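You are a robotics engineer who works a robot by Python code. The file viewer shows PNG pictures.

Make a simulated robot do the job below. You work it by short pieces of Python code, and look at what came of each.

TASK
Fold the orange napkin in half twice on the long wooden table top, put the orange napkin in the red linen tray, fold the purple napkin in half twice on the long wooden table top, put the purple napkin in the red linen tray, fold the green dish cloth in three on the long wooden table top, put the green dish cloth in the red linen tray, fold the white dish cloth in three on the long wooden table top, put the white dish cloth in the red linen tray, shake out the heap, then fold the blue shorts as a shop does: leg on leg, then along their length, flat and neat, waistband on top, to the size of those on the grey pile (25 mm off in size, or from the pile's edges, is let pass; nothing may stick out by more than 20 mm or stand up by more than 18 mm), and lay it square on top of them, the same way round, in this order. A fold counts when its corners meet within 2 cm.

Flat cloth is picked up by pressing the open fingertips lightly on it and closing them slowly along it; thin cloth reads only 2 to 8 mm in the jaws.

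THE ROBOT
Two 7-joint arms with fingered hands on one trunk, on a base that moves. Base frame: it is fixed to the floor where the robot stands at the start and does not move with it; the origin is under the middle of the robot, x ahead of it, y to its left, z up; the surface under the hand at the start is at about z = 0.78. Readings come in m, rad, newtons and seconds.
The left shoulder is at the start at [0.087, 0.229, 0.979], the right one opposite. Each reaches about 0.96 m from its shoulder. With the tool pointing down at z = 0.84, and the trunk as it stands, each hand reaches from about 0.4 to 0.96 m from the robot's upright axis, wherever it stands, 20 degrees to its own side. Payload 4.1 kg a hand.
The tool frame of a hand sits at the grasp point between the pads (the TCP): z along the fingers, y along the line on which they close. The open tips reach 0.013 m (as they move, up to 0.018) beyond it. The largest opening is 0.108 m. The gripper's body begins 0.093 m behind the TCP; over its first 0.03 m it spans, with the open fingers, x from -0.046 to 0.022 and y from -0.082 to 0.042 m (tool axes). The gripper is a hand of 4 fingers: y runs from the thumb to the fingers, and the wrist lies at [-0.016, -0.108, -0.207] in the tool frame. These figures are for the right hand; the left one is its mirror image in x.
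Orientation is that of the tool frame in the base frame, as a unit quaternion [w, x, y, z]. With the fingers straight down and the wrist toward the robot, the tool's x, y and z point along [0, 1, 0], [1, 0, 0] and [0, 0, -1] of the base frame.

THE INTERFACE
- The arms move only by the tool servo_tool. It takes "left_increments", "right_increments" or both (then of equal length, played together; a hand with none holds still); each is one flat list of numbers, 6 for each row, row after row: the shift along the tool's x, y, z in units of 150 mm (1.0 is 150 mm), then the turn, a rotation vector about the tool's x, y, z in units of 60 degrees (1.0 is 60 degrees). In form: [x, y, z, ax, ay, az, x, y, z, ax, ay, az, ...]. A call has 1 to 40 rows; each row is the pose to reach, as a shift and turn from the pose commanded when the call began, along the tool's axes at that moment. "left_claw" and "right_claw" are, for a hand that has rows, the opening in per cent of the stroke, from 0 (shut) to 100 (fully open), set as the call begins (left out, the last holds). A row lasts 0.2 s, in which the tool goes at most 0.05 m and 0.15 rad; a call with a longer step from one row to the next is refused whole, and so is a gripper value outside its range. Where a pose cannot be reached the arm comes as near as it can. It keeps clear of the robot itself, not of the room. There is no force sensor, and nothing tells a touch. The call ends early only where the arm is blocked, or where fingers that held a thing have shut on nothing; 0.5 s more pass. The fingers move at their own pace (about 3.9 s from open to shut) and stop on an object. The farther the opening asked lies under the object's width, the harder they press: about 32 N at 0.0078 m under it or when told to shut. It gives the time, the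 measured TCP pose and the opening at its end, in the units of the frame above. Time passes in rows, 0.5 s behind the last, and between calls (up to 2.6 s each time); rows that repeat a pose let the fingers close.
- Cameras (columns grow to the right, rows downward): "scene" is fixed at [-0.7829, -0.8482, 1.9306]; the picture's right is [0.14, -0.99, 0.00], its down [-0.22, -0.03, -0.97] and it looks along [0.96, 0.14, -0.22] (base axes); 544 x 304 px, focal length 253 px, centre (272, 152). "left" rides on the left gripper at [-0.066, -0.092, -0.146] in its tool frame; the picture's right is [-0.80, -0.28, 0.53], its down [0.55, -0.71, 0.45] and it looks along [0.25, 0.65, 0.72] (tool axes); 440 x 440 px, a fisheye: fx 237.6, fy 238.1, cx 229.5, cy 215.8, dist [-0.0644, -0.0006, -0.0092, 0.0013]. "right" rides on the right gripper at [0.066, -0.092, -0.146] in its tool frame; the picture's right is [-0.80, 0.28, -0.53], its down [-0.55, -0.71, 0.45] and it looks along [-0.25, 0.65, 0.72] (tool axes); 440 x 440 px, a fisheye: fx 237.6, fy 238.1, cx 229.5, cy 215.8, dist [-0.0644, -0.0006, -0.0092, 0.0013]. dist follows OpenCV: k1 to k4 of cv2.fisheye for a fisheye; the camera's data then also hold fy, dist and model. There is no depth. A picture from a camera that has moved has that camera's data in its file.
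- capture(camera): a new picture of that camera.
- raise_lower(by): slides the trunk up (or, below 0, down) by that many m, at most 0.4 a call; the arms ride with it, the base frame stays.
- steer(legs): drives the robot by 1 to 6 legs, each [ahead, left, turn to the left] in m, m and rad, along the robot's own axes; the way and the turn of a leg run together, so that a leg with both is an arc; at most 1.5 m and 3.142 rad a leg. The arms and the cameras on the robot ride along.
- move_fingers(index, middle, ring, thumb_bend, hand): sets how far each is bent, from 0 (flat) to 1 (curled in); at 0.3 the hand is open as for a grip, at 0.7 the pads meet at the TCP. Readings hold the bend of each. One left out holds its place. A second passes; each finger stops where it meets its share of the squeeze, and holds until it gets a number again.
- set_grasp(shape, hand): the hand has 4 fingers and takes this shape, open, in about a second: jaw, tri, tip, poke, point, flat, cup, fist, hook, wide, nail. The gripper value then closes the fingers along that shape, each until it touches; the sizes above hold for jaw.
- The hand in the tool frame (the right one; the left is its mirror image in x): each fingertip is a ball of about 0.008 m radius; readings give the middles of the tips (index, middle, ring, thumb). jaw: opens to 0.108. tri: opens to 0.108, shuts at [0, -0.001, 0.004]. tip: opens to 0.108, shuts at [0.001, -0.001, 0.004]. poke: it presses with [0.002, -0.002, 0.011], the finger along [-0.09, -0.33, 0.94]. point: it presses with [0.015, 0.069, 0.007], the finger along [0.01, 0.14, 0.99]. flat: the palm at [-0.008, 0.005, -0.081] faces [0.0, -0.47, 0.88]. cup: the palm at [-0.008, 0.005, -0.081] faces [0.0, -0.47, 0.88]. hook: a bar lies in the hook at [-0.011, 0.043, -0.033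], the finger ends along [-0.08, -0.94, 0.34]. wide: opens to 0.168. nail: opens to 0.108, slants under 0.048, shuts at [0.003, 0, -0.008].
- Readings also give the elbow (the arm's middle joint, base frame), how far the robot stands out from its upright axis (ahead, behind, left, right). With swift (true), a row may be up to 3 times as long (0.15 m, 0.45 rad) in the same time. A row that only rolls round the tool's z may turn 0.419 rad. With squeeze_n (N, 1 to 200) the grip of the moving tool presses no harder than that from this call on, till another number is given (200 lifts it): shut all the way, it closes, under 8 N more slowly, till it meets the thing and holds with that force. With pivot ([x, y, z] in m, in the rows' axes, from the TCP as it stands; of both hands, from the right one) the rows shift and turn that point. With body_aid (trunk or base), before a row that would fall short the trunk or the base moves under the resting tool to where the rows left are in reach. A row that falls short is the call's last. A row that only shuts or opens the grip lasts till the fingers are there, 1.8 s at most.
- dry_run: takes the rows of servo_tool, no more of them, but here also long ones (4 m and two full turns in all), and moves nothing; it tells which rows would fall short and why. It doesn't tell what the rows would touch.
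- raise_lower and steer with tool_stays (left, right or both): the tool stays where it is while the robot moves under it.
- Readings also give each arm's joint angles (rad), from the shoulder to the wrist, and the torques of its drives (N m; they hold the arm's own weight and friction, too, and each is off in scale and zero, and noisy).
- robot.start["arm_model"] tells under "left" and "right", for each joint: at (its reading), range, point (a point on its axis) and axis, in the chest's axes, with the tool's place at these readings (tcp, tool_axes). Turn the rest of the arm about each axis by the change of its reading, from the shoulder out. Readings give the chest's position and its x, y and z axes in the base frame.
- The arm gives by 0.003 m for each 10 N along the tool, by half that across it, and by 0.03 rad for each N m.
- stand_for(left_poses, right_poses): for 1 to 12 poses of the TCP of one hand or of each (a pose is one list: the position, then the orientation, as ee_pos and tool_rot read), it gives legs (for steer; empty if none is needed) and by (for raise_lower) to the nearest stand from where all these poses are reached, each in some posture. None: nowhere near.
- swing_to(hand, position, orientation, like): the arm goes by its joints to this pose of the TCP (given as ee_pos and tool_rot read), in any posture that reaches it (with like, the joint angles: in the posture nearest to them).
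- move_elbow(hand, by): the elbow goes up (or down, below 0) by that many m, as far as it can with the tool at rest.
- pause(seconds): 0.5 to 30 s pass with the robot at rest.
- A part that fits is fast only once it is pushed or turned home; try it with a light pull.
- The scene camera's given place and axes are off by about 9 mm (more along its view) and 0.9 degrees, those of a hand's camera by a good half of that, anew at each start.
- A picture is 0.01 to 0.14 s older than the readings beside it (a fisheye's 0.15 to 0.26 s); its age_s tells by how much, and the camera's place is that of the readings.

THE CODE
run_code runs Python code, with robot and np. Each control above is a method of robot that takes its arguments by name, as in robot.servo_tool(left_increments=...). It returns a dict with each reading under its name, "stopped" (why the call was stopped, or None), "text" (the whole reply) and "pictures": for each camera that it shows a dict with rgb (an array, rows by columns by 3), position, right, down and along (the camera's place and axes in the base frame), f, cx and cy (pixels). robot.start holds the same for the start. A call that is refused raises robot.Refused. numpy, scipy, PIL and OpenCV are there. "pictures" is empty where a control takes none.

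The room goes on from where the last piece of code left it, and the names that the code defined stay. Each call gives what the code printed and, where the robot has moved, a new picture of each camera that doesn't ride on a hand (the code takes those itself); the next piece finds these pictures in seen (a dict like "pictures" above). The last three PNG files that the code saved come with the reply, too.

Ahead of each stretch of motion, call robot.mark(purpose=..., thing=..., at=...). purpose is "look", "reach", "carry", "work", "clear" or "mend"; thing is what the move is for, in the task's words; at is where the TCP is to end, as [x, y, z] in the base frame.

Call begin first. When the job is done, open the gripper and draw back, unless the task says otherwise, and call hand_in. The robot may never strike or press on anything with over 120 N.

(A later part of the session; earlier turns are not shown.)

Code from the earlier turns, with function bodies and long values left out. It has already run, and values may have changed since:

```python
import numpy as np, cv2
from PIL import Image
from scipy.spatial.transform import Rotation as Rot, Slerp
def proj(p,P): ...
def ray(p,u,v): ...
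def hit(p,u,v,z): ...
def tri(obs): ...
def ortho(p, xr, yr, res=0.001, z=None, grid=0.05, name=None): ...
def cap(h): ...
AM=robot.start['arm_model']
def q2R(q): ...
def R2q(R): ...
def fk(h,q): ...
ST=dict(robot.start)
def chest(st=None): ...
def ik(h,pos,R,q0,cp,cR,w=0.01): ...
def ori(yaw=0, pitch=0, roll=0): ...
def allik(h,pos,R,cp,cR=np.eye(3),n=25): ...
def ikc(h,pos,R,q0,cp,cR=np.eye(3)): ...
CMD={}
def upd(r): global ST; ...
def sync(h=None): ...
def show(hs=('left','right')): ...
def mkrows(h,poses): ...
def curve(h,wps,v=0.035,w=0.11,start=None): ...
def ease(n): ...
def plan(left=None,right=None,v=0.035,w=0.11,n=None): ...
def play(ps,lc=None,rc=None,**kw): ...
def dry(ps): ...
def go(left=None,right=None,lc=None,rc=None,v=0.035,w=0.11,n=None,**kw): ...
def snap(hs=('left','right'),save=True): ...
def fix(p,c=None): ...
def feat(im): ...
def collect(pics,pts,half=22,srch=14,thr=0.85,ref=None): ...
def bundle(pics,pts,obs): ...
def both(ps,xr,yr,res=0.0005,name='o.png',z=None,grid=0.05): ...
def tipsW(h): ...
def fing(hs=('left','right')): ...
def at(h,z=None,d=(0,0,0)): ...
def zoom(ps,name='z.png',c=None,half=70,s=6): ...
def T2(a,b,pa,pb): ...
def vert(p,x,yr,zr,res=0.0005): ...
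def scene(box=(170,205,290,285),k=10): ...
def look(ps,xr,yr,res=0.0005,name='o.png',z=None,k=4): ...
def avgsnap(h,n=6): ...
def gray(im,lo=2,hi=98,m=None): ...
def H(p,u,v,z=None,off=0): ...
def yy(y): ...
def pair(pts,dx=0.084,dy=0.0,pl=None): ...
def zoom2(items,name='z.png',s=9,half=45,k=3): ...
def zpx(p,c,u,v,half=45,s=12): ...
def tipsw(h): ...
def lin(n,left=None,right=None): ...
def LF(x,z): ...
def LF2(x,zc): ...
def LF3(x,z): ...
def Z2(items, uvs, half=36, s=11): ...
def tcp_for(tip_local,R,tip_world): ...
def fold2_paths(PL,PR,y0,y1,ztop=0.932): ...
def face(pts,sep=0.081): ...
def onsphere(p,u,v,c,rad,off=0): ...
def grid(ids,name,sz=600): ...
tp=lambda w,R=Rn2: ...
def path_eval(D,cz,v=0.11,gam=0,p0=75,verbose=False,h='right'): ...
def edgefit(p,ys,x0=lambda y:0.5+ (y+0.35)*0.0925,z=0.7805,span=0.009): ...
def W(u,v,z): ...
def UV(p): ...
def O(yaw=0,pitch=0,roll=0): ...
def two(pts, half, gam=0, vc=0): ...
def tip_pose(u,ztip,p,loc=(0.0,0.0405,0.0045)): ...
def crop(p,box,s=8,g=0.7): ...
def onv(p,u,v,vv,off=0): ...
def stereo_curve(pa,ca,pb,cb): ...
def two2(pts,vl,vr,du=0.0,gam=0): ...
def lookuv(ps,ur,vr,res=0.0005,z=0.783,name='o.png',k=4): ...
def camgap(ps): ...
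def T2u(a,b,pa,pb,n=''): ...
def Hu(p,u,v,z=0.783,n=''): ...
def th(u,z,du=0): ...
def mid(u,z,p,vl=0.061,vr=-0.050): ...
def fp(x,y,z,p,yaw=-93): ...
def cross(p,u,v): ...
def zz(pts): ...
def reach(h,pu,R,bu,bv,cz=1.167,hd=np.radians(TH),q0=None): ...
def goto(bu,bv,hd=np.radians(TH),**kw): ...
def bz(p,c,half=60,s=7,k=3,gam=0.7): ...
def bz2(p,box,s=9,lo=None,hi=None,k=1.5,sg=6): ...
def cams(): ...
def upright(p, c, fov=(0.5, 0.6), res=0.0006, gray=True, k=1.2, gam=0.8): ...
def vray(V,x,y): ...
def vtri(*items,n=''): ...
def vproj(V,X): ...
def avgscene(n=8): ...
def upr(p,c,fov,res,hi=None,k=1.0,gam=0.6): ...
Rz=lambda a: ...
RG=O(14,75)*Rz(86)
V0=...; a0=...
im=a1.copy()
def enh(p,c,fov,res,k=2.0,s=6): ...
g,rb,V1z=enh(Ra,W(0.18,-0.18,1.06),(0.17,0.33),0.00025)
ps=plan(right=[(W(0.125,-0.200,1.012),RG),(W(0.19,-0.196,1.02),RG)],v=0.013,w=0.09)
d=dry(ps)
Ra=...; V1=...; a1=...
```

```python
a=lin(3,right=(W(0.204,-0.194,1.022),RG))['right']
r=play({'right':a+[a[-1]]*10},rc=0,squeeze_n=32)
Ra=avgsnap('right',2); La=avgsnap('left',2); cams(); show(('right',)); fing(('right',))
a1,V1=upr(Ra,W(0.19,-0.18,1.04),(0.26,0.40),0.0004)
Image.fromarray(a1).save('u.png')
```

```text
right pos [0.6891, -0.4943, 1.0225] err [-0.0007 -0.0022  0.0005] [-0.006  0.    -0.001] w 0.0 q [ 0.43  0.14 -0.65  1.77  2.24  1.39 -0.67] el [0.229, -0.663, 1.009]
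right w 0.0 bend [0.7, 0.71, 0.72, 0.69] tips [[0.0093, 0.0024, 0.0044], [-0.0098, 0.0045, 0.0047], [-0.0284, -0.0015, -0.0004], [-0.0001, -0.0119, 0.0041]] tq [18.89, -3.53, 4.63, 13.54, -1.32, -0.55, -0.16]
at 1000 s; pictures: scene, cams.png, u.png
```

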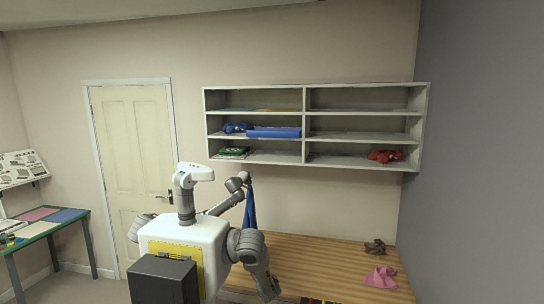

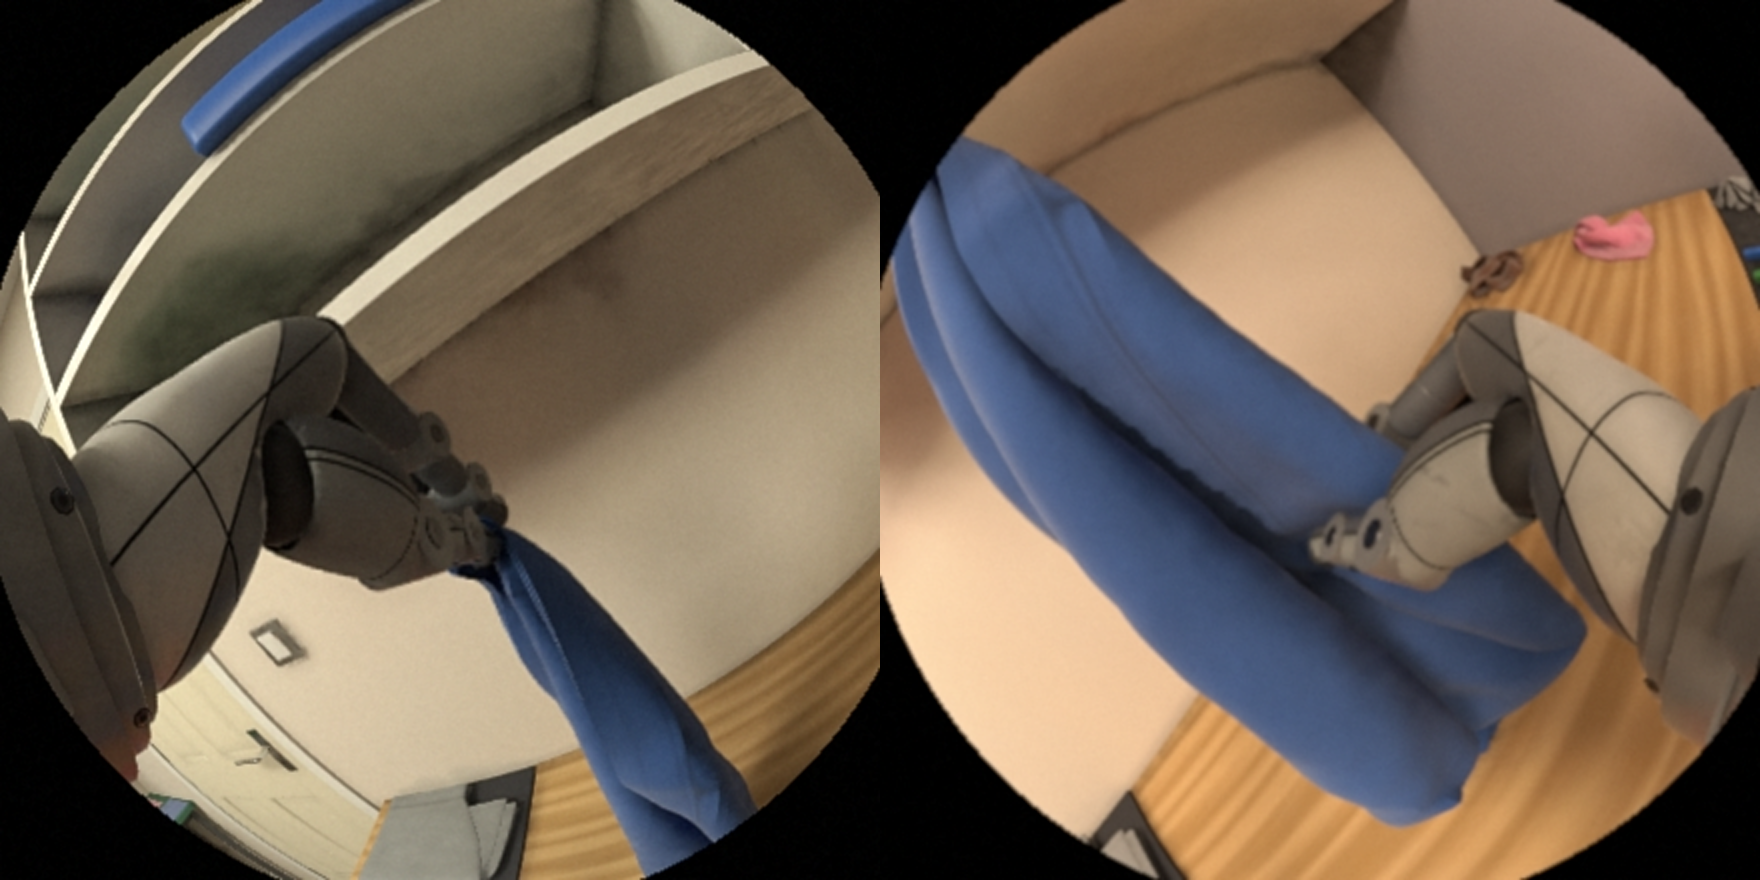

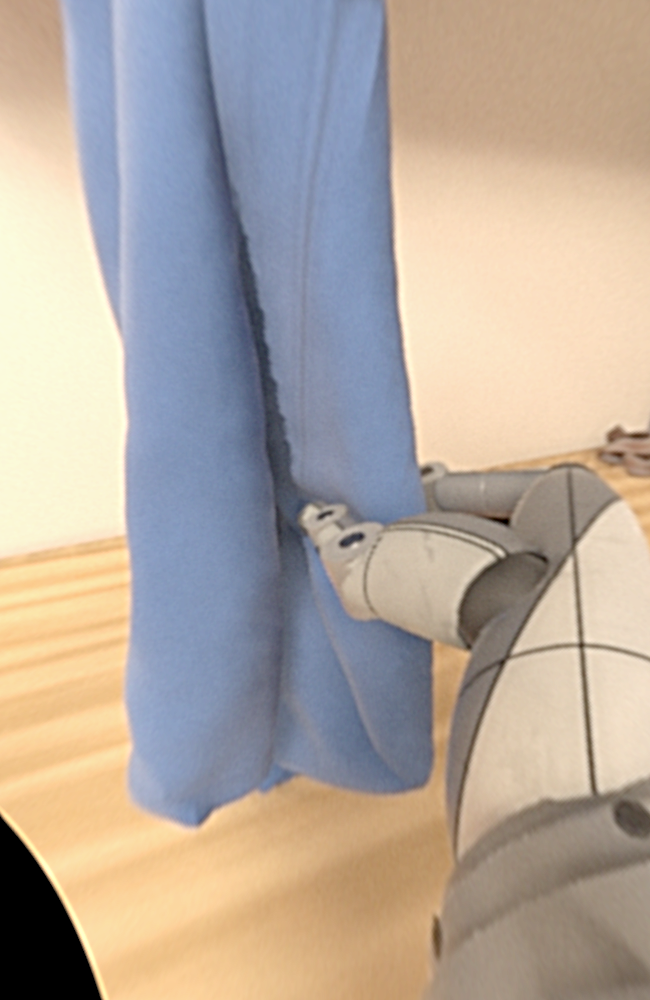

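```python
robot.mark(purpose='work',thing='blue shorts',at=[float(x) for x in W(0.20,-0.31,1.31)])
pL0=UV(CMD['left'][0]); pR0=UV(CMD['right'][0]); RL0=CMD['left'][1]; RR0=CMD['right'][1]
pL1=np.array([0.20,0.0,1.36]); d0=pR0-pL0; d1=np.array([0,-0.312,-0.04])
RR1=O(0,45)*Rz(10); RL1=O(0,45)
n=19; Ls=[];Rs=[]
sl=Slerp([0,1],Rot.concatenate([RR0,RR1])); 
ax=np.cross(d0,d1); ang=np.arctan2(np.linalg.norm(ax),d0@d1); ax/=np.linalg.norm(ax)
for s in ease(n):
    pl=pL0+(pL1-pL0)*s; dd=Rot.from_rotvec(ax*ang*s).apply(d0/np.linalg.norm(d0))*(np.linalg.norm(d0)+(np.linalg.norm(d1)-np.linalg.norm(d0))*min(1,s*3))
    Ls.append((W(*pl),RL1)); Rs.append((W(*(pl+dd)),sl(s)))
ps=dict(left=Ls,right=Rs)
print(camgap(ps),max(np.linalg.norm(a[0]-b[0]) for a,b in zip(Rs[:-1],Rs[1:])),max((a[1].inv()*b[1]).magnitude() for a,b in zip(Rs[:-1],Rs[1:])))
d=dry(ps)
```

```text
0.16814245344687453 0.024056365179390894 0.07529611691238265
right hand would fall short: row 14, 15, 16, 17, 18, 19 (row 14: joint 5 at its end (1 is at the shoulder); short by 0.022 m and 0.07 rad; another posture of the arm reaches the last pose; with body_aid the robot looks for a place from which the rows are in reach)
left fingertips at the last pose, as now bent (base frame): [[0.71, -0.31, 1.36], [0.709, -0.292, 1.36], [0.706, -0.272, 1.36], [0.703, -0.3, 1.354]]
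right fingertips at the last pose, as now bent (base frame): [[0.68, -0.602, 1.321], [0.678, -0.622, 1.318], [0.668, -0.637, 1.318], [0.669, -0.607, 1.31]]
at 1000 s; pictures: scene
```

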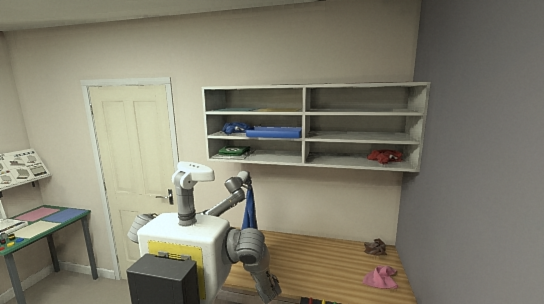

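```python
print(np.round(AM['right']['range'],2).tolist())
print(np.round(AM['right']['axis'],2).tolist(), np.round(AM['right']['at'],2))
qn=np.array(ST['right_joint angles'])
for name,p,R,cz in [('hold',(0.2,-0.31,1.31),O(0,45)*Rz(10),1.347),('hold70',(0.2,-0.31,1.31),O(0,70)*Rz(10),1.347),('hold r30',(0.2,-0.31,1.31),O(0,45)*Rz(30),1.347),('hold y20',(0.2,-0.31,1.31),O(20,45)*Rz(20),1.347),('lay',(0.0,-0.31,0.82),O(0,30),1.167),('lay2',(0.0,-0.31,0.82),O(0,30),1.347),('edge',(-0.012,-0.31,0.787),O(0,68),1.167),('top',(0.3,-0.31,0.79),O(0,0),1.167)]:
    for q0 in (qn,np.array([1.0,0.2,-0.7,1.8,-0.26,-1.5,0.9]),np.array([1.0,0.2,-0.7,1.8,0.26,-1.5,-0.9])):
        q,e,m=reach('right',p,R,-0.498,-0.15,cz,q0=q0); print(name,round(e,3),round(m,2),np.round(q,2))
```

```text
[[-1.15, 2.97], [-0.4, 2.57], [-2.57, 2.57], [0.03, 2.51], [-2.86, 2.86], [-2.01, 2.01], [-3.0, 3.0]]
[[-0.0, -0.95, 0.3], [-0.99, 0.04, 0.12], [-0.03, -0.99, 0.1], [-0.61, 0.09, 0.79], [0.68, 0.58, 0.46], [0.46, -0.82, 0.35], [0.61, -0.0, -0.8]] [-0.13  1.66  0.78  2.15  1.65 -1.53  0.62]
hold 0.147 0.0 [ 0.7  -0.04  0.15  2.21  2.86  1.44 -3.  ]
hold 0.0 0.41 [ 0.72  0.27 -0.38  2.11 -0.31 -1.5   0.75]
hold 0.0 0.41 [ 0.71  0.2  -0.33  2.1  -0.33 -1.48  0.68]
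hold70 0.001 0.16 [ 0.71  0.73 -0.5   2.26  2.7   1.27 -1.94]
hold70 0.0 0.5 [ 0.54  0.39 -0.51  2.01 -0.79 -1.    1.21]
hold70 0.0 0.5 [ 0.51  0.31 -0.45  2.01 -0.79 -0.94  1.12]
hold r30 0.001 0.09 [ 0.75  0.14 -0.02  2.19  2.77  1.64 -2.5 ]
hold r30 0.0 0.41 [ 0.75  0.09 -0.32  2.01 -0.56 -1.6   0.93]
hold r30 0.0 0.42 [ 0.75  0.07 -0.31  2.01 -0.58 -1.58  0.91]
hold y20 0.59 0.0 [ 0.72 -0.13  0.22  2.2   2.86  1.45 -3.  ]
hold y20 0.0 0.33 [ 0.73  0.65 -0.49  2.18  0.07 -1.3   1.1 ]
hold y20 0.0 0.34 [ 0.69  0.43 -0.33  2.18  0.04 -1.35  0.84]
lay 0.048 0.0 [ 0.33  0.85 -0.83  2.47  2.86  1.44 -1.94]
lay 0.001 0.22 [ 0.12  0.67 -0.97  2.29 -0.61 -1.29  1.25]
lay 0.0 0.23 [-0.11  0.34 -0.68  2.28 -0.59 -1.1   0.81]
lay2 0.001 0.34 [ 0.18  0.72 -0.98  2.04  2.52  1.1  -1.71]
lay2 0.0 0.77 [ 0.    0.58 -0.98  1.74 -0.96 -0.9   1.66]
lay2 0.0 0.78 [-0.15  0.41 -0.74  1.73 -1.01 -0.71  1.45]
edge 0.0 0.33 [-0.18  0.56 -0.81  2.18  1.54  0.9  -1.45]
edge 0.001 0.73 [ 0.06  0.69 -1.08  1.78 -1.65 -1.2   2.1 ]
edge 0.0 0.73 [ 0.05  0.69 -1.07  1.78 -1.65 -1.2   2.1 ]
top 0.395 0.0 [ 0.78 -0.01  0.24  1.2   2.86  1.29 -3.  ]
top 0.0 0.89 [ 0.92  0.53 -0.95  1.31  0.54 -1.12  0.94]
top 0.0 0.75 [ 0.8   0.35 -0.6   1.26  0.34 -1.23  0.69]
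at 1000 s; pictures: none, as the robot has not moved
```

```python
def arcpath(pL1,d1,RL1,RR1,n):
    pL0=UV(CMD['left'][0]); pR0=UV(CMD['right'][0]); RL0=CMD['left'][1]; RR0=CMD['right'][1]
    pL1=np.array(pL1); d0=pR0-pL0; d1=np.array(d1); Ls=[];Rs=[]
    sl=Slerp([0,1],Rot.concatenate([RR0,RR1])); sl2=Slerp([0,1],Rot.concatenate([RL0,RL1]))
    ax=np.cross(d0,d1); ang=np.arctan2(np.linalg.norm(ax),d0@d1); ax/=np.linalg.norm(ax)
    for s in ease(n):
        s=min(s,1)
        pl=pL0+(pL1-pL0)*s; dd=Rot.from_rotvec(ax*ang*s).apply(d0/np.linalg.norm(d0))*(np.linalg.norm(d0)+(np.linalg.norm(d1)-np.linalg.norm(d0))*min(1,s*3))
        Ls.append((W(*pl),sl2(s))); Rs.append((W(*(pl+dd)),sl(s)))
    return dict(left=Ls,right=Rs)
for yaw,pit,rl in [(0,55,35),(-10,55,30),(-10,60,25),(0,65,30),(-15,50,25)]:
    R=O(yaw,pit)*Rz(rl)
    o=[]
    for z in (1.22,1.30,1.38):
        q,e,m=reach('right',(0.2,-0.31,z),R,-0.498,-0.15,1.347,q0=qn); o.append((round(e,3),round(m,2)))
    print(yaw,pit,rl,o,np.round(q,2))
    ps=arcpath((0.20,0.0,1.36),(0,-0.308,-0.06),O(0,45),R,16); d=robot.dry_run(**{h+'_increments':mkrows(h,ps[h]) for h in ps}); print(d['text'].split('\n')[0][:200])
```

```text
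0 55 35 [(np.float64(0.001), np.float64(0.27)), (np.float64(0.001), np.float64(0.21)), (np.float64(0.001), np.float64(0.18))] [ 0.83  0.14 -0.01  2.22  2.68  1.61 -2.42]
every row is in reach
-10 55 30 [(np.float64(0.0), np.float64(0.35)), (np.float64(0.001), np.float64(0.31)), (np.float64(0.001), np.float64(0.32))] [ 0.85  0.09 -0.08  2.19  2.47  1.63 -2.46]
every row is in reach
-10 60 25 [(np.float64(0.001), np.float64(0.34)), (np.float64(0.001), np.float64(0.3)), (np.float64(0.001), np.float64(0.3))] [ 0.81  0.18 -0.14  2.22  2.53  1.55 -2.41]
every row is in reach
0 65 30 [(np.float64(0.001), np.float64(0.32)), (np.float64(0.001), np.float64(0.26)), (np.float64(0.001), np.float64(0.16))] [ 0.75  0.3  -0.14  2.25  2.7   1.44 -2.24]
every row is in reach
-15 50 25 [(np.float64(0.001), np.float64(0.37)), (np.float64(0.001), np.float64(0.34)), (np.float64(0.001), np.float64(0.31))] [ 0.9   0.06 -0.07  2.16  2.42  1.7  -2.57]
every row is in reach
at 1000 s; pictures: scene
```

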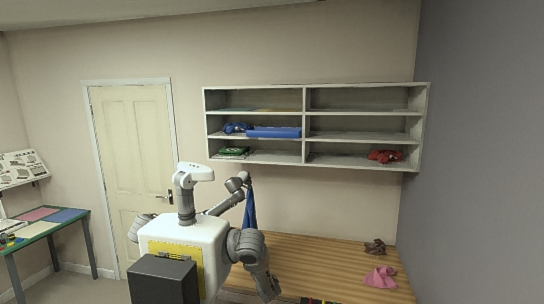

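```python
RH=O(-8,55)*Rz(30)
ps=arcpath((0.20,0.0,1.36),(0,-0.310,-0.06),O(0,45),RH,15)
robot.mark(purpose='work',thing='blue shorts',at=[float(x) for x in ps['right'][-1][0]])
d=dry(ps); print(camgap(ps))
if 'every row is in reach' in d['text']:
    play(ps)
    La=avgsnap('left',2); Ra=avgsnap('right',2); cams(); show(); fing()
    scene((150,130,330,290),6)
```

```text
every row is in reach
left fingertips at the last pose, as now bent (base frame): [[0.71, -0.31, 1.36], [0.709, -0.292, 1.36], [0.706, -0.272, 1.36], [0.703, -0.3, 1.354]]
right fingertips at the last pose, as now bent (base frame): [[0.683, -0.604, 1.305], [0.675, -0.62, 1.295], [0.661, -0.63, 1.29], [0.673, -0.602, 1.29]]
0.1376688328374577
left pos [0.7034, -0.2982, 1.3608] err [-0.0004  0.0004  0.0008] [ 0.001 -0.002 -0.005] w 0.0 q [ 0.89  0.48 -0.48  2.15 -0.06 -1.55  0.79] el [0.422, -0.063, 1.164]
right pos [0.6751, -0.6076, 1.3008] err [ 0.0001 -0.0003  0.0008] [-0.008 -0.001 -0.004] w 0.0 q [ 0.73  0.3  -0.27  2.22  2.56  1.66 -2.18] el [0.329, -0.72, 1.097]
left w 0.0 bend [0.68, 0.71, 0.72, 0.7] tips [[-0.0101, 0.0055, 0.0055], [0.008, 0.0026, 0.0041], [0.0271, 0.0005, 0.0], [-0.0013, -0.0043, 0.004]] tq [21.82, 5.46, 6.48, 3.81, -1.23, 0.85, 0.1]
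right w 0.0 bend [0.7, 0.71, 0.72, 0.69] tips [[0.0085, 0.0028, 0.0043], [-0.0116, 0.0035, 0.0057], [-0.0284, -0.0015, -0.0004], [-0.0001, -0.0119, 0.0041]] tq [22.61, 4.01, 5.77, 9.49, -1.64, -1.36, -0.03]
at 1005 s; pictures: scene, cams.png, s.png
```

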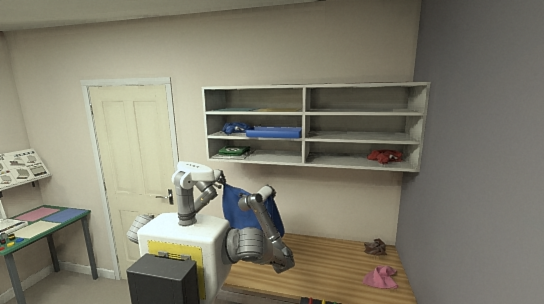

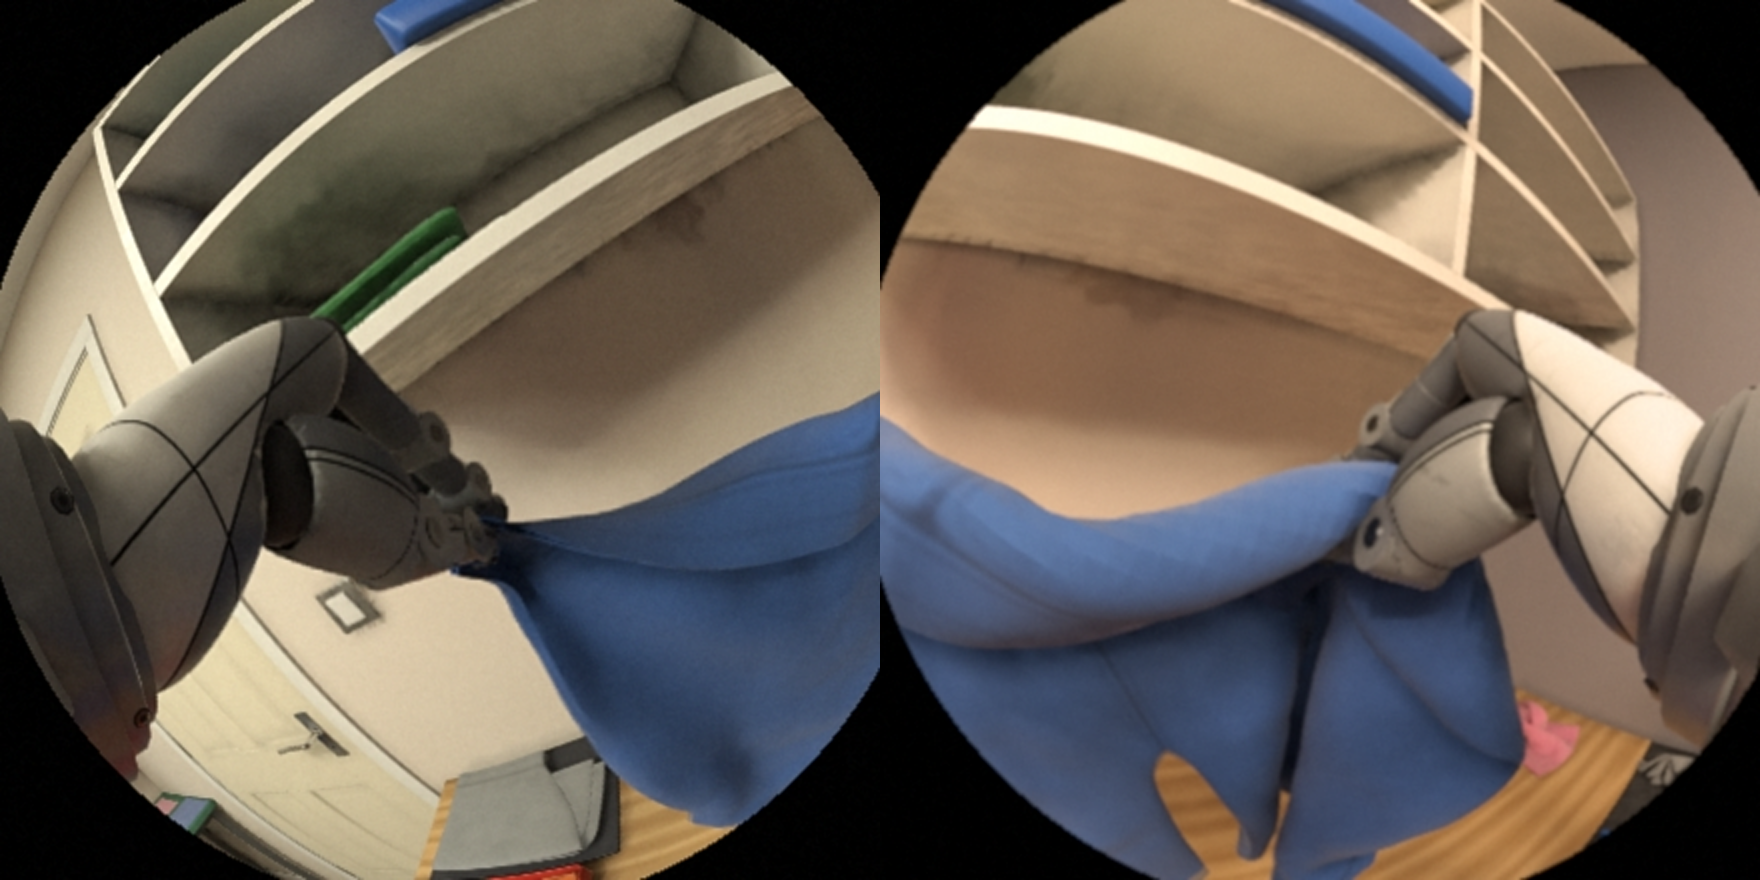

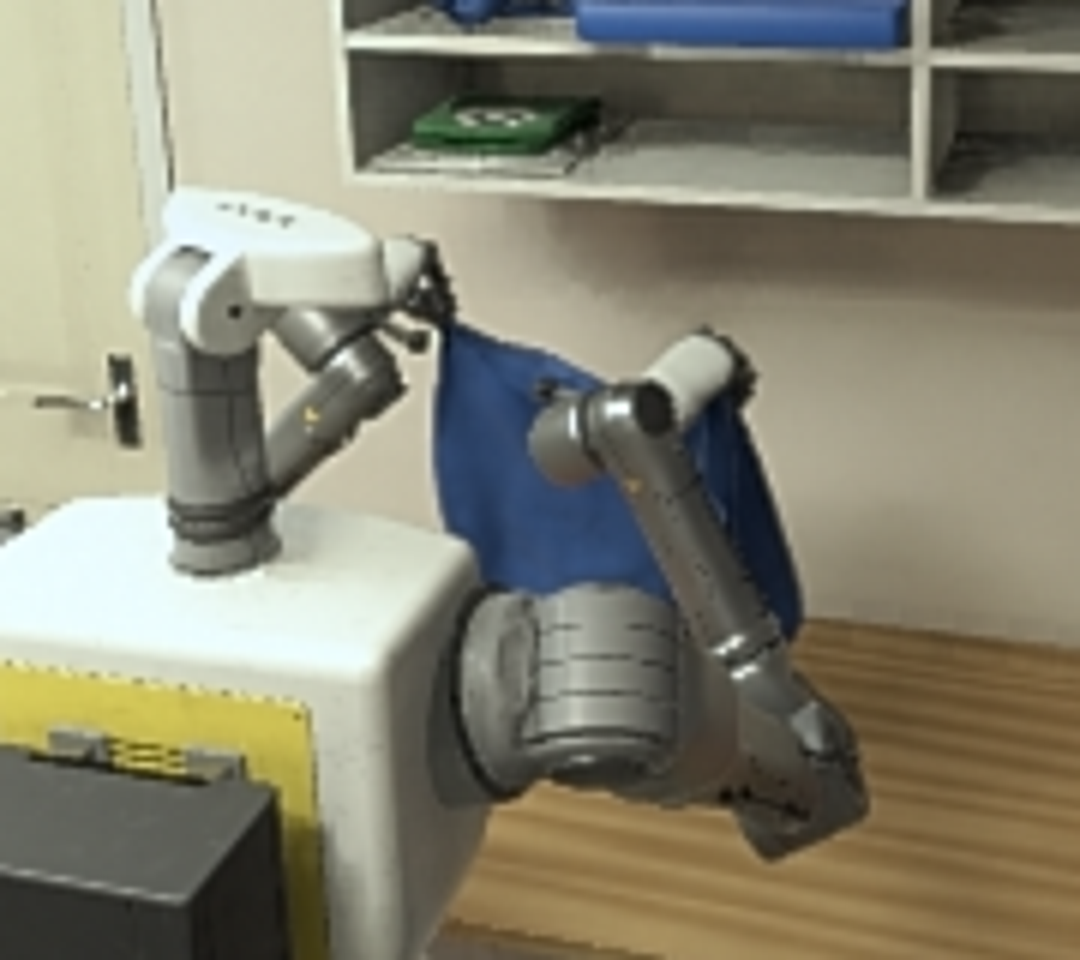

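```python
La=avgsnap('left',5); Ra=avgsnap('right',5); H9=[La,Ra]
print(UV(Ra['position']),UV(La['position']))
def vplane(p,u0,vr,zr,res=0.0006,gam=0.6):
    vs=np.arange(vr[0],vr[1],-res); zs=np.arange(zr[0],zr[1],-res); Vv,Zz=np.meshgrid(vs,zs)
    P=W(u0,0,0)+Vv[...,None]*(W(0,1,0)-W(0,0,0))+Zz[...,None]*np.array([0,0,1.0])
    uv=proj(fix(p),P).astype(np.float32); a=cv2.remap(np.ascontiguousarray(p['rgb']),uv[...,0],uv[...,1],cv2.INTER_CUBIC).astype(np.float32)
    m=(a[...,2]>a[...,0]+4); hi=np.percentile(a[...,2][m],99.5); g=np.clip(a/hi,0,1.3)**gam; g=g+1.0*(g-cv2.GaussianBlur(g,(0,0),8))
    return np.clip(g*215,0,255).astype(np.uint8)
Image.fromarray(np.hstack([vplane(La,0.2,(0.1,-0.2),(1.42,0.75)),vplane(Ra,0.2,(0.0,-0.52),(1.42,0.75))])).save('u.png')
a=Ra['rgb'].astype(np.float32); g=np.clip(a/150,0,1.3)**0.7; g=cv2.resize(g[180:440,0:360],None,fx=4.5,fy=4.5,interpolation=cv2.INTER_CUBIC); g=g+1.5*(g-cv2.GaussianBlur(g,(0,0),9)); Image.fromarray(np.clip(g*215,0,255).astype(np.uint8)).save('z.png')
```

```text
[ 0.0703 -0.1871  1.345 ] [ 0.0327 -0.0645  1.3979]
at 1009 s; pictures: u.png, z.png
```

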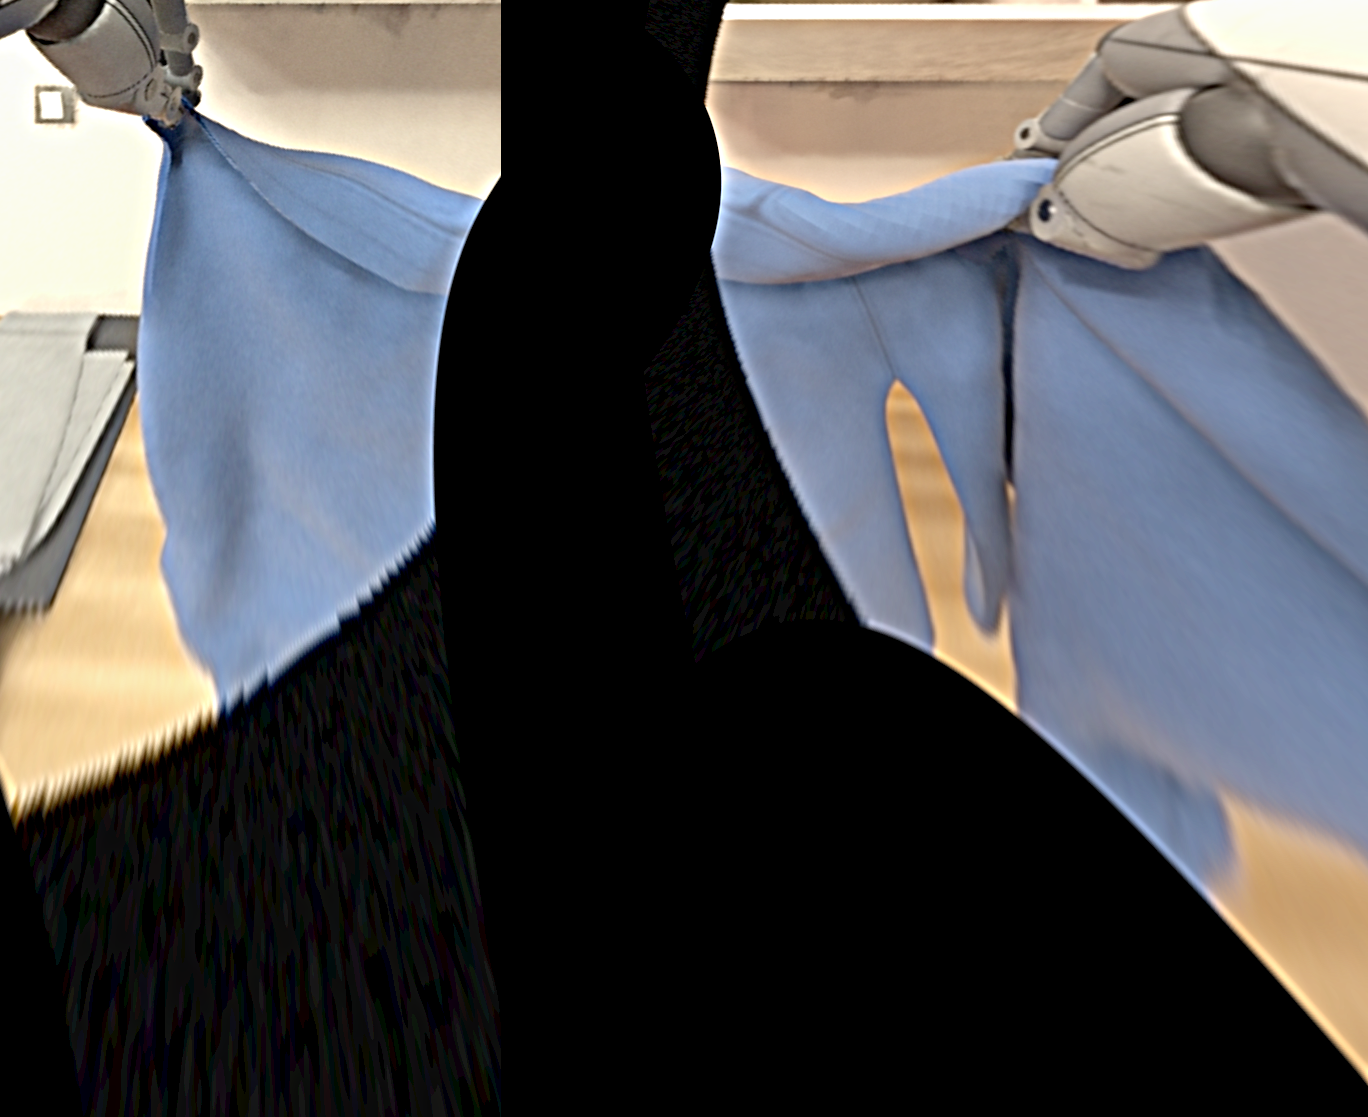

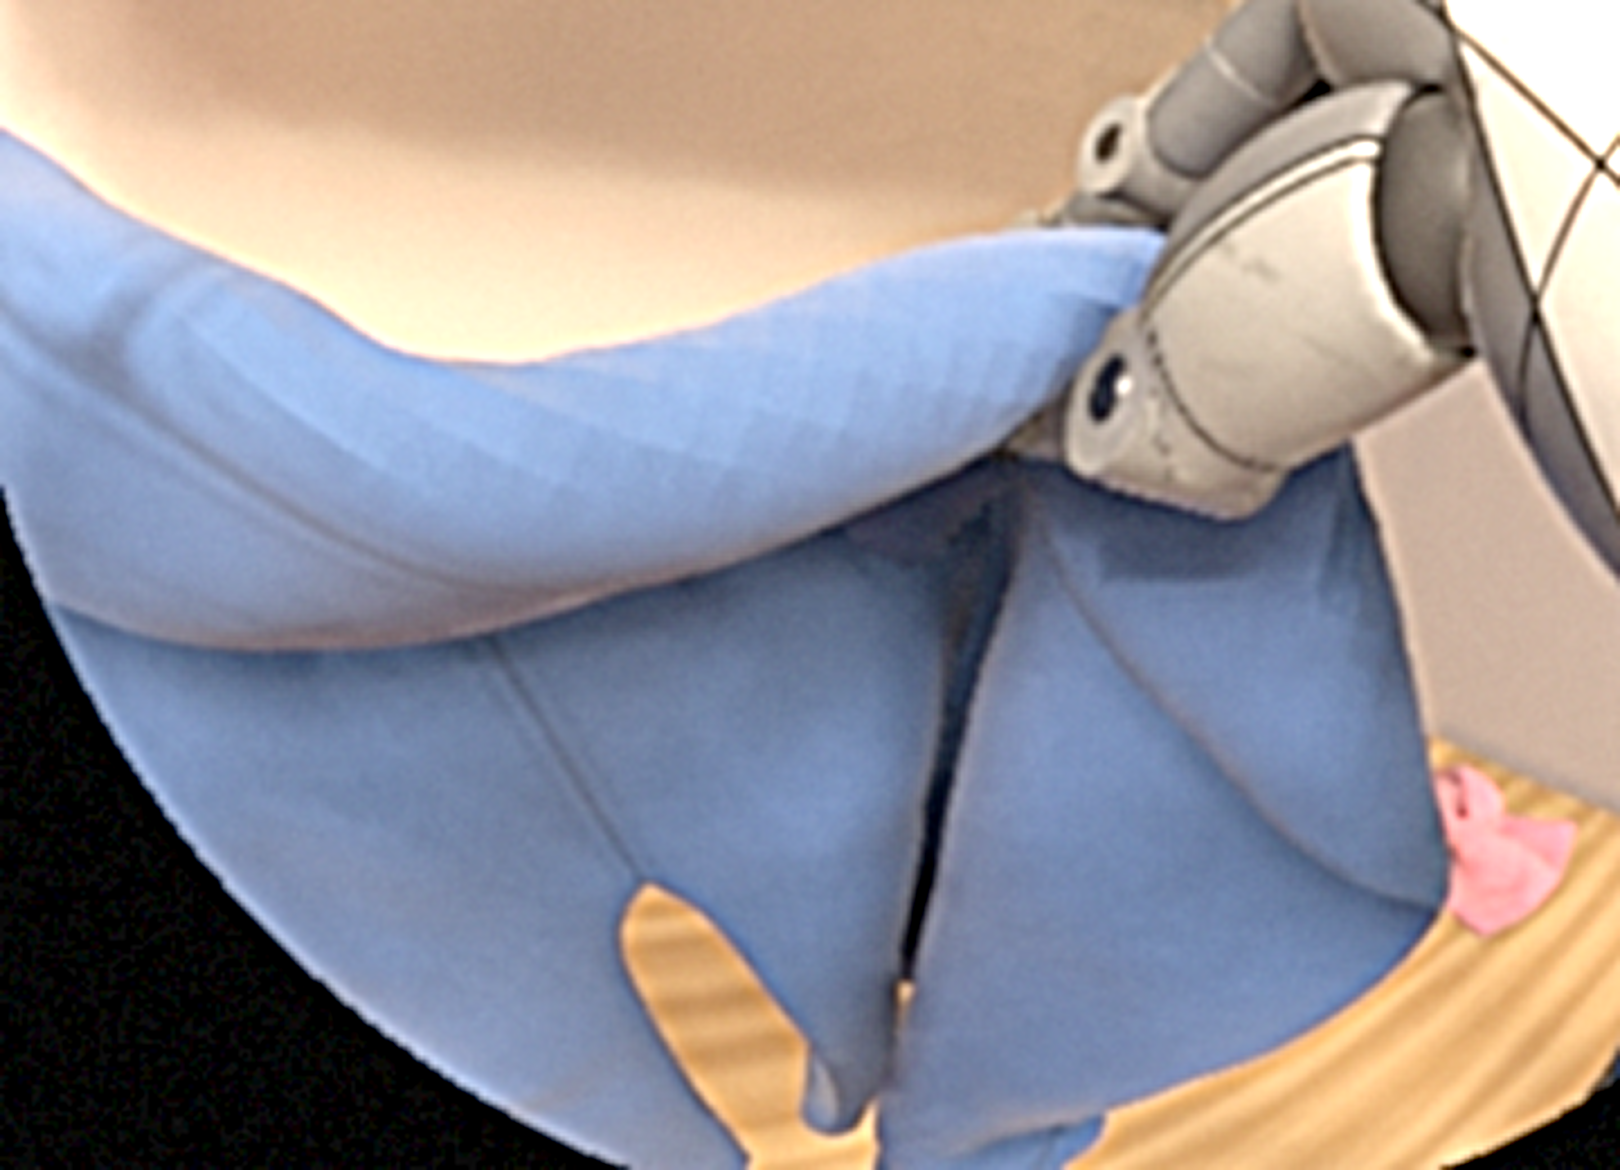

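```python
L0,R0=CMD['left'],CMD['right']
def off(du,dz,dv=0): return W(du,dv,dz)-W(0,0,0)
seq=[(0.01,0.04),(0.03,0.10),(0.03,0.10),(-0.02,-0.02),(-0.02,-0.02),(0.03,0.10),(0.03,0.10),(-0.02,-0.02),(-0.02,-0.02),(0.03,0.10),(0.03,0.10),(-0.01,0.0),(0.0,0.0),(0.0,0.0)]
ps=dict(left=[(L0[0]+off(*s),L0[1]) for s in seq],right=[(R0[0]+off(*s),R0[1]) for s in seq])
robot.mark(purpose='work',thing='shake out the heap (blue shorts)',at=[float(x) for x in R0[0]])
d=dry(ps)
if 'every row is in reach' in d['text']:
    r=play(ps,swift=True); print(r['text'][:300])
    La=avgsnap('left',3); Ra=avgsnap('right',3); cams(); show(); fing()
```

```text
every row is in reach
left fingertips at the last pose, as now bent (base frame): [[0.71, -0.31, 1.36], [0.709, -0.292, 1.36], [0.706, -0.272, 1.36], [0.703, -0.301, 1.354]]
right fingertips at the last pose, as now bent (base frame): [[0.684, -0.604, 1.304], [0.675, -0.62, 1.295], [0.661, -0.63, 1.29], [0.673, -0.602, 1.29]]
t: 1011.9
left_ee_pos: [0.7029, -0.2983, 1.3608]
left_tool_rot: [0.282, 0.685, 0.62, 0.259]
left_grip_width: 0.0
left_shape: jaw
left_bend: [0.68, 0.71, 0.72, 0.7]
left_fingertips: [[-0.0101, 0.0055, 0.0055], [0.008, 0.0026, 0.0041], [0.0271, 0.0005, 0.0], [-0.0025, -0.0052, 0.0044]]
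left_joint angl
left pos [0.7029, -0.2983, 1.3608] err [-0.0009  0.0003  0.0008] [ 0.005 -0.001 -0.004] w 0.0 q [ 0.89  0.48 -0.48  2.15 -0.06 -1.56  0.79] el [0.423, -0.063, 1.165]
right pos [0.6747, -0.6077, 1.3018] err [-0.0003 -0.0004  0.0018] [-0.008 -0.004 -0.003] w 0.0 q [ 0.7   0.22 -0.21  2.23  2.51  1.59 -2.26] el [0.321, -0.692, 1.079]
left w 0.0 bend [0.68, 0.71, 0.72, 0.7] tips [[-0.0101, 0.0055, 0.0055], [0.008, 0.0026, 0.0041], [0.0271, 0.0005, 0.0], [-0.0025, -0.0052, 0.0044]] tq [22.15, 5.12, 7.01, 4.43, -1.22, 0.75, 0.11]
right w 0.0 bend [0.7, 0.71, 0.72, 0.69] tips [[0.0085, 0.0028, 0.0043], [-0.0116, 0.0035, 0.0057], [-0.0284, -0.0015, -0.0004], [-0.0005, -0.0114, 0.0035]] tq [22.33, 1.33, 4.89, 10.62, -1.25, -1.38, -0.13]
at 1013 s; pictures: scene, cams.png
```

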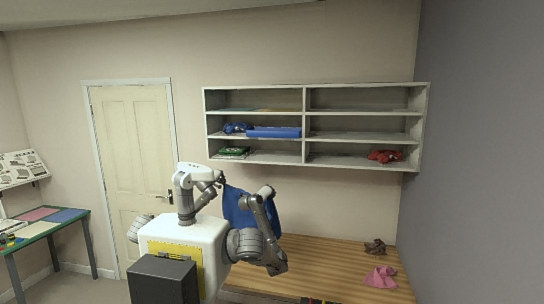

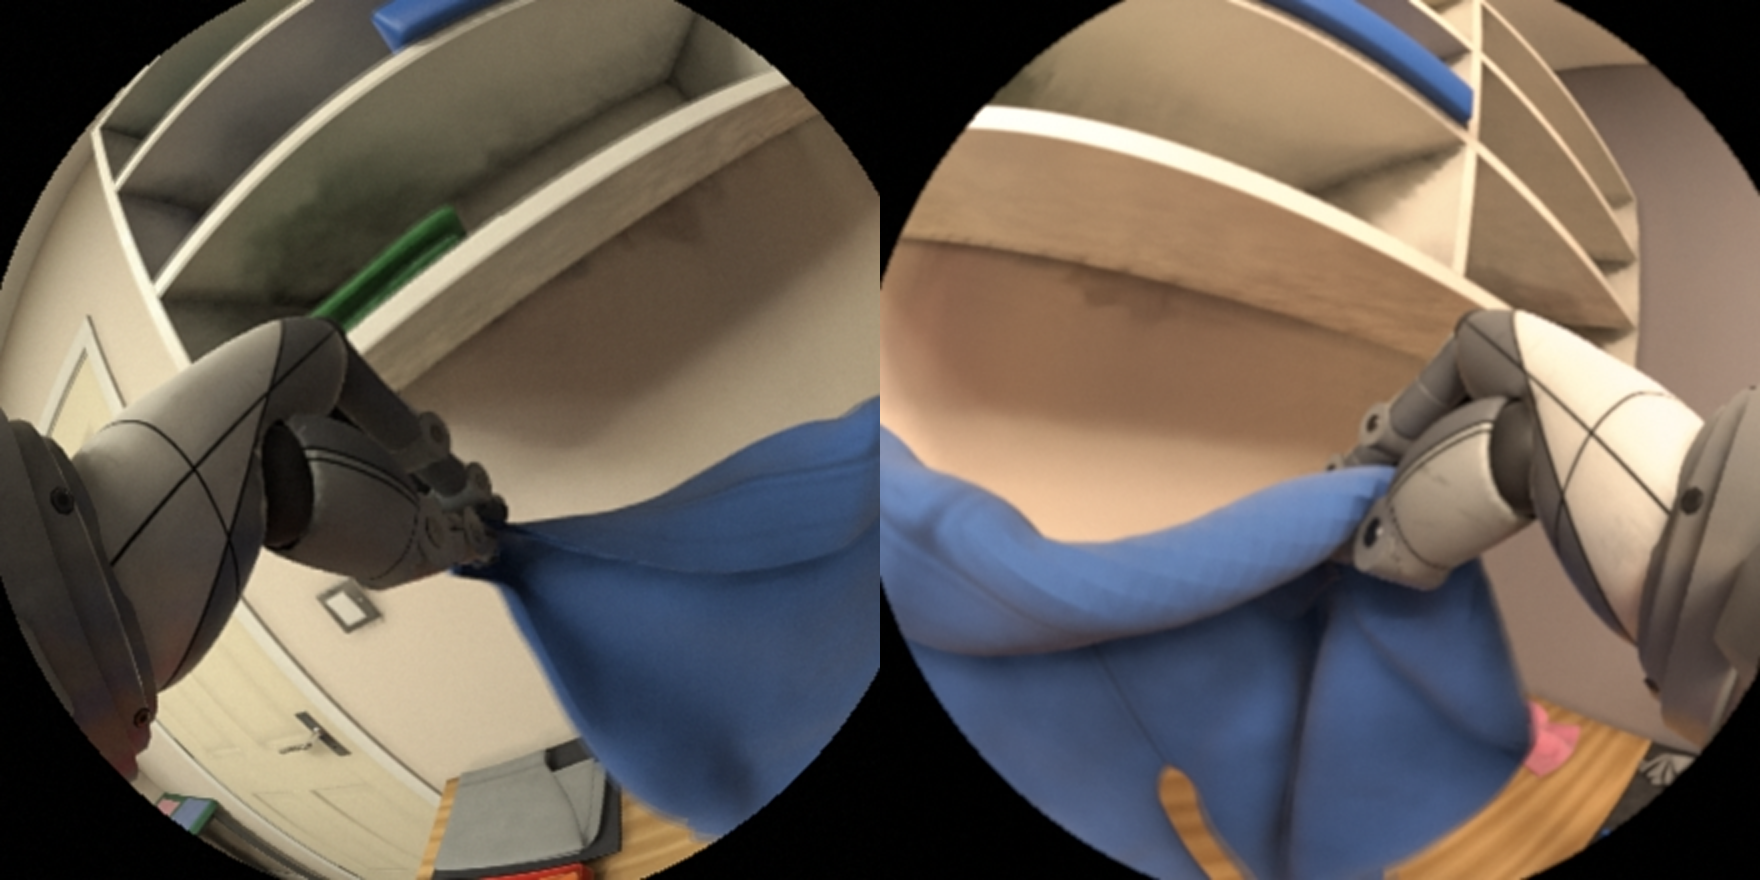

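```python
qn=np.array(ST['right_joint angles'])
print(ST['robot x, y, heading'],[k for k in ST.keys()])
for cz in (1.347,1.25):
  for u in (0.28,0.36):
    for yaw,pit,rl in [(0,20,0),(-20,20,0),(-35,20,0),(-35,10,0),(-20,20,20),(-20,30,20),(-40,0,0),(-50,10,0),(-8,35,30)]:
        R=O(yaw,pit)*Rz(rl)
        q,e,m=reach('right',(u,-0.31,0.82),R,-0.498,-0.15,cz,q0=np.array([0.5,0.3,-0.5,1.6,2.4,1.4,-1.9]))
        print(cz,u,yaw,pit,rl,round(e,3),round(m,2),np.round(q,2))
```

```text
[-0.0045, -0.3827, -0.081] ['stopped', 'text', 't', 'left_ee_pos', 'left_tool_rot', 'left_grip_width', 'left_shape', 'left_bend', 'left_fingertips', 'left_joint angles', 'left_joint torques', 'left_elbow', 'right_ee_pos', 'right_tool_rot', 'right_grip_width', 'right_shape', 'right_bend', 'right_fingertips', 'right_joint angles', 'right_joint torques', 'right_elbow', 'trunk travel left (down, up)', 'robot x, y, heading', 'stands out', 'chest position', 'chest axes', "left joints allow a turn about the tool's z of", "right joints allow a turn about the tool's z of", 'stopped in row 11 (left hand)', 'stopped in row 4 (right hand)']
1.347 0.28 0 20 0 0.225 0.0 [ 0.47  0.09 -0.06  1.13  2.86  0.59 -2.72]
1.347 0.28 -20 20 0 0.001 0.2 [ 0.54  0.11 -0.21  1.13  2.66  0.87 -2.24]
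1.347 0.28 -35 20 0 0.0 0.39 [ 0.61 -0.01 -0.11  1.02  2.39  1.03 -2.01]
1.347 0.28 -35 10 0 0.0 0.35 [ 0.66 -0.04  0.06  0.99  2.51  1.05 -2.22]
1.347 0.28 -20 20 20 0.0 0.38 [ 0.59 -0.02 -0.09  1.05  2.4   1.02 -1.92]
1.347 0.28 -20 30 20 0.0 0.41 [ 0.55  0.01 -0.24  1.06  2.25  0.99 -1.67]
1.347 0.28 -40 0 0 0.0 0.32 [ 0.76 -0.08  0.3   0.87  2.5   1.11 -2.3 ]
1.347 0.28 -50 10 0 0.0 0.3 [ 0.78 -0.1   0.15  0.8   2.29  1.17 -1.93]
1.347 0.28 -8 35 30 0.0 0.46 [ 0.49  0.06 -0.28  1.12  2.25  0.89 -1.55]
1.347 0.36 0 20 0 0.131 0.0 [ 0.83  0.05  0.34  0.47  2.86  0.28 -3.  ]
1.347 0.36 -20 20 0 0.001 0.4 [ 0.87 -0.    0.21  0.54  2.32  0.55 -2.2 ]
1.347 0.36 -35 20 0 0.118 0.28 [ 1.03 -0.12  0.76  0.37  1.57  0.63 -1.82]
1.347 0.36 -35 10 0 0.146 0.3 [ 1.09 -0.1   1.13  0.37  1.57  0.6  -2.11]
1.347 0.36 -20 20 20 0.085 0.29 [ 1.02 -0.11  0.78  0.37  1.57  0.63 -1.71]
1.347 0.36 -20 30 20 0.086 0.29 [ 0.96 -0.11  0.42  0.37  1.57  0.67 -1.39]
1.347 0.36 -40 0 0 0.268 0.33 [ 1.14 -0.07  1.37  0.37  1.58  0.66 -2.24]
1.347 0.36 -50 10 0 0.33 0.29 [ 1.09 -0.12  1.01  0.37  1.57  0.78 -1.84]
1.347 0.36 -8 35 30 0.006 0.32 [ 0.9  -0.08  0.17  0.39  1.67  0.63 -1.2 ]
1.25 0.28 0 20 0 0.298 0.0 [ 0.47 -0.05  0.14  1.41  2.86  0.85 -3.  ]
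1.25 0.28 -20 20 0 0.001 0.08 [ 0.55  0.14 -0.18  1.39  2.78  1.09 -2.41]
1.25 0.28 -35 20 0 0.0 0.36 [ 0.6   0.02 -0.12  1.32  2.5   1.24 -2.22]
1.25 0.28 -35 10 0 0.0 0.26 [ 0.65 -0.02  0.03  1.27  2.6   1.29 -2.37]
1.25 0.28 -20 20 20 0.0 0.35 [ 0.58  0.01 -0.09  1.34  2.51  1.23 -2.12]
1.25 0.28 -20 30 20 0.0 0.44 [ 0.53  0.04 -0.22  1.37  2.39  1.16 -1.93]
1.25 0.28 -40 0 0 0.0 0.28 [ 0.75 -0.07  0.23  1.16  2.59  1.38 -2.42]
1.25 0.28 -50 10 0 0.0 0.32 [ 0.74 -0.09  0.09  1.14  2.4   1.41 -2.13]
1.25 0.28 -8 35 30 0.0 0.44 [ 0.47  0.09 -0.25  1.43  2.43  1.05 -1.84]
1.25 0.36 0 20 0 0.249 0.0 [ 0.72 -0.01  0.26  1.    2.86  0.68 -3.  ]
1.25 0.36 -20 20 0 0.001 0.17 [ 0.76  0.07  0.    0.99  2.69  0.88 -2.44]
1.25 0.36 -35 20 0 0.0 0.37 [ 0.86 -0.03  0.1   0.85  2.36  1.01 -2.15]
1.25 0.36 -35 10 0 0.0 0.35 [ 0.95 -0.05  0.33  0.76  2.41  1.03 -2.33]
1.25 0.36 -20 20 20 0.0 0.36 [ 0.84 -0.04  0.13  0.89  2.38  1.01 -2.06]
1.25 0.36 -20 30 20 0.0 0.39 [ 0.77 -0.01 -0.05  0.95  2.29  0.98 -1.84]
1.25 0.36 -40 0 0 0.0 0.35 [ 1.17 -0.05  0.86  0.46  2.08  0.99 -2.33]
1.25 0.36 -50 10 0 0.024 0.29 [ 1.23 -0.11  1.03  0.37  1.59  0.97 -1.93]
1.25 0.36 -8 35 30 0.0 0.44 [ 0.7   0.03 -0.11  1.04  2.34  0.88 -1.77]
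at 1013 s; pictures: none, as the robot has not moved
```

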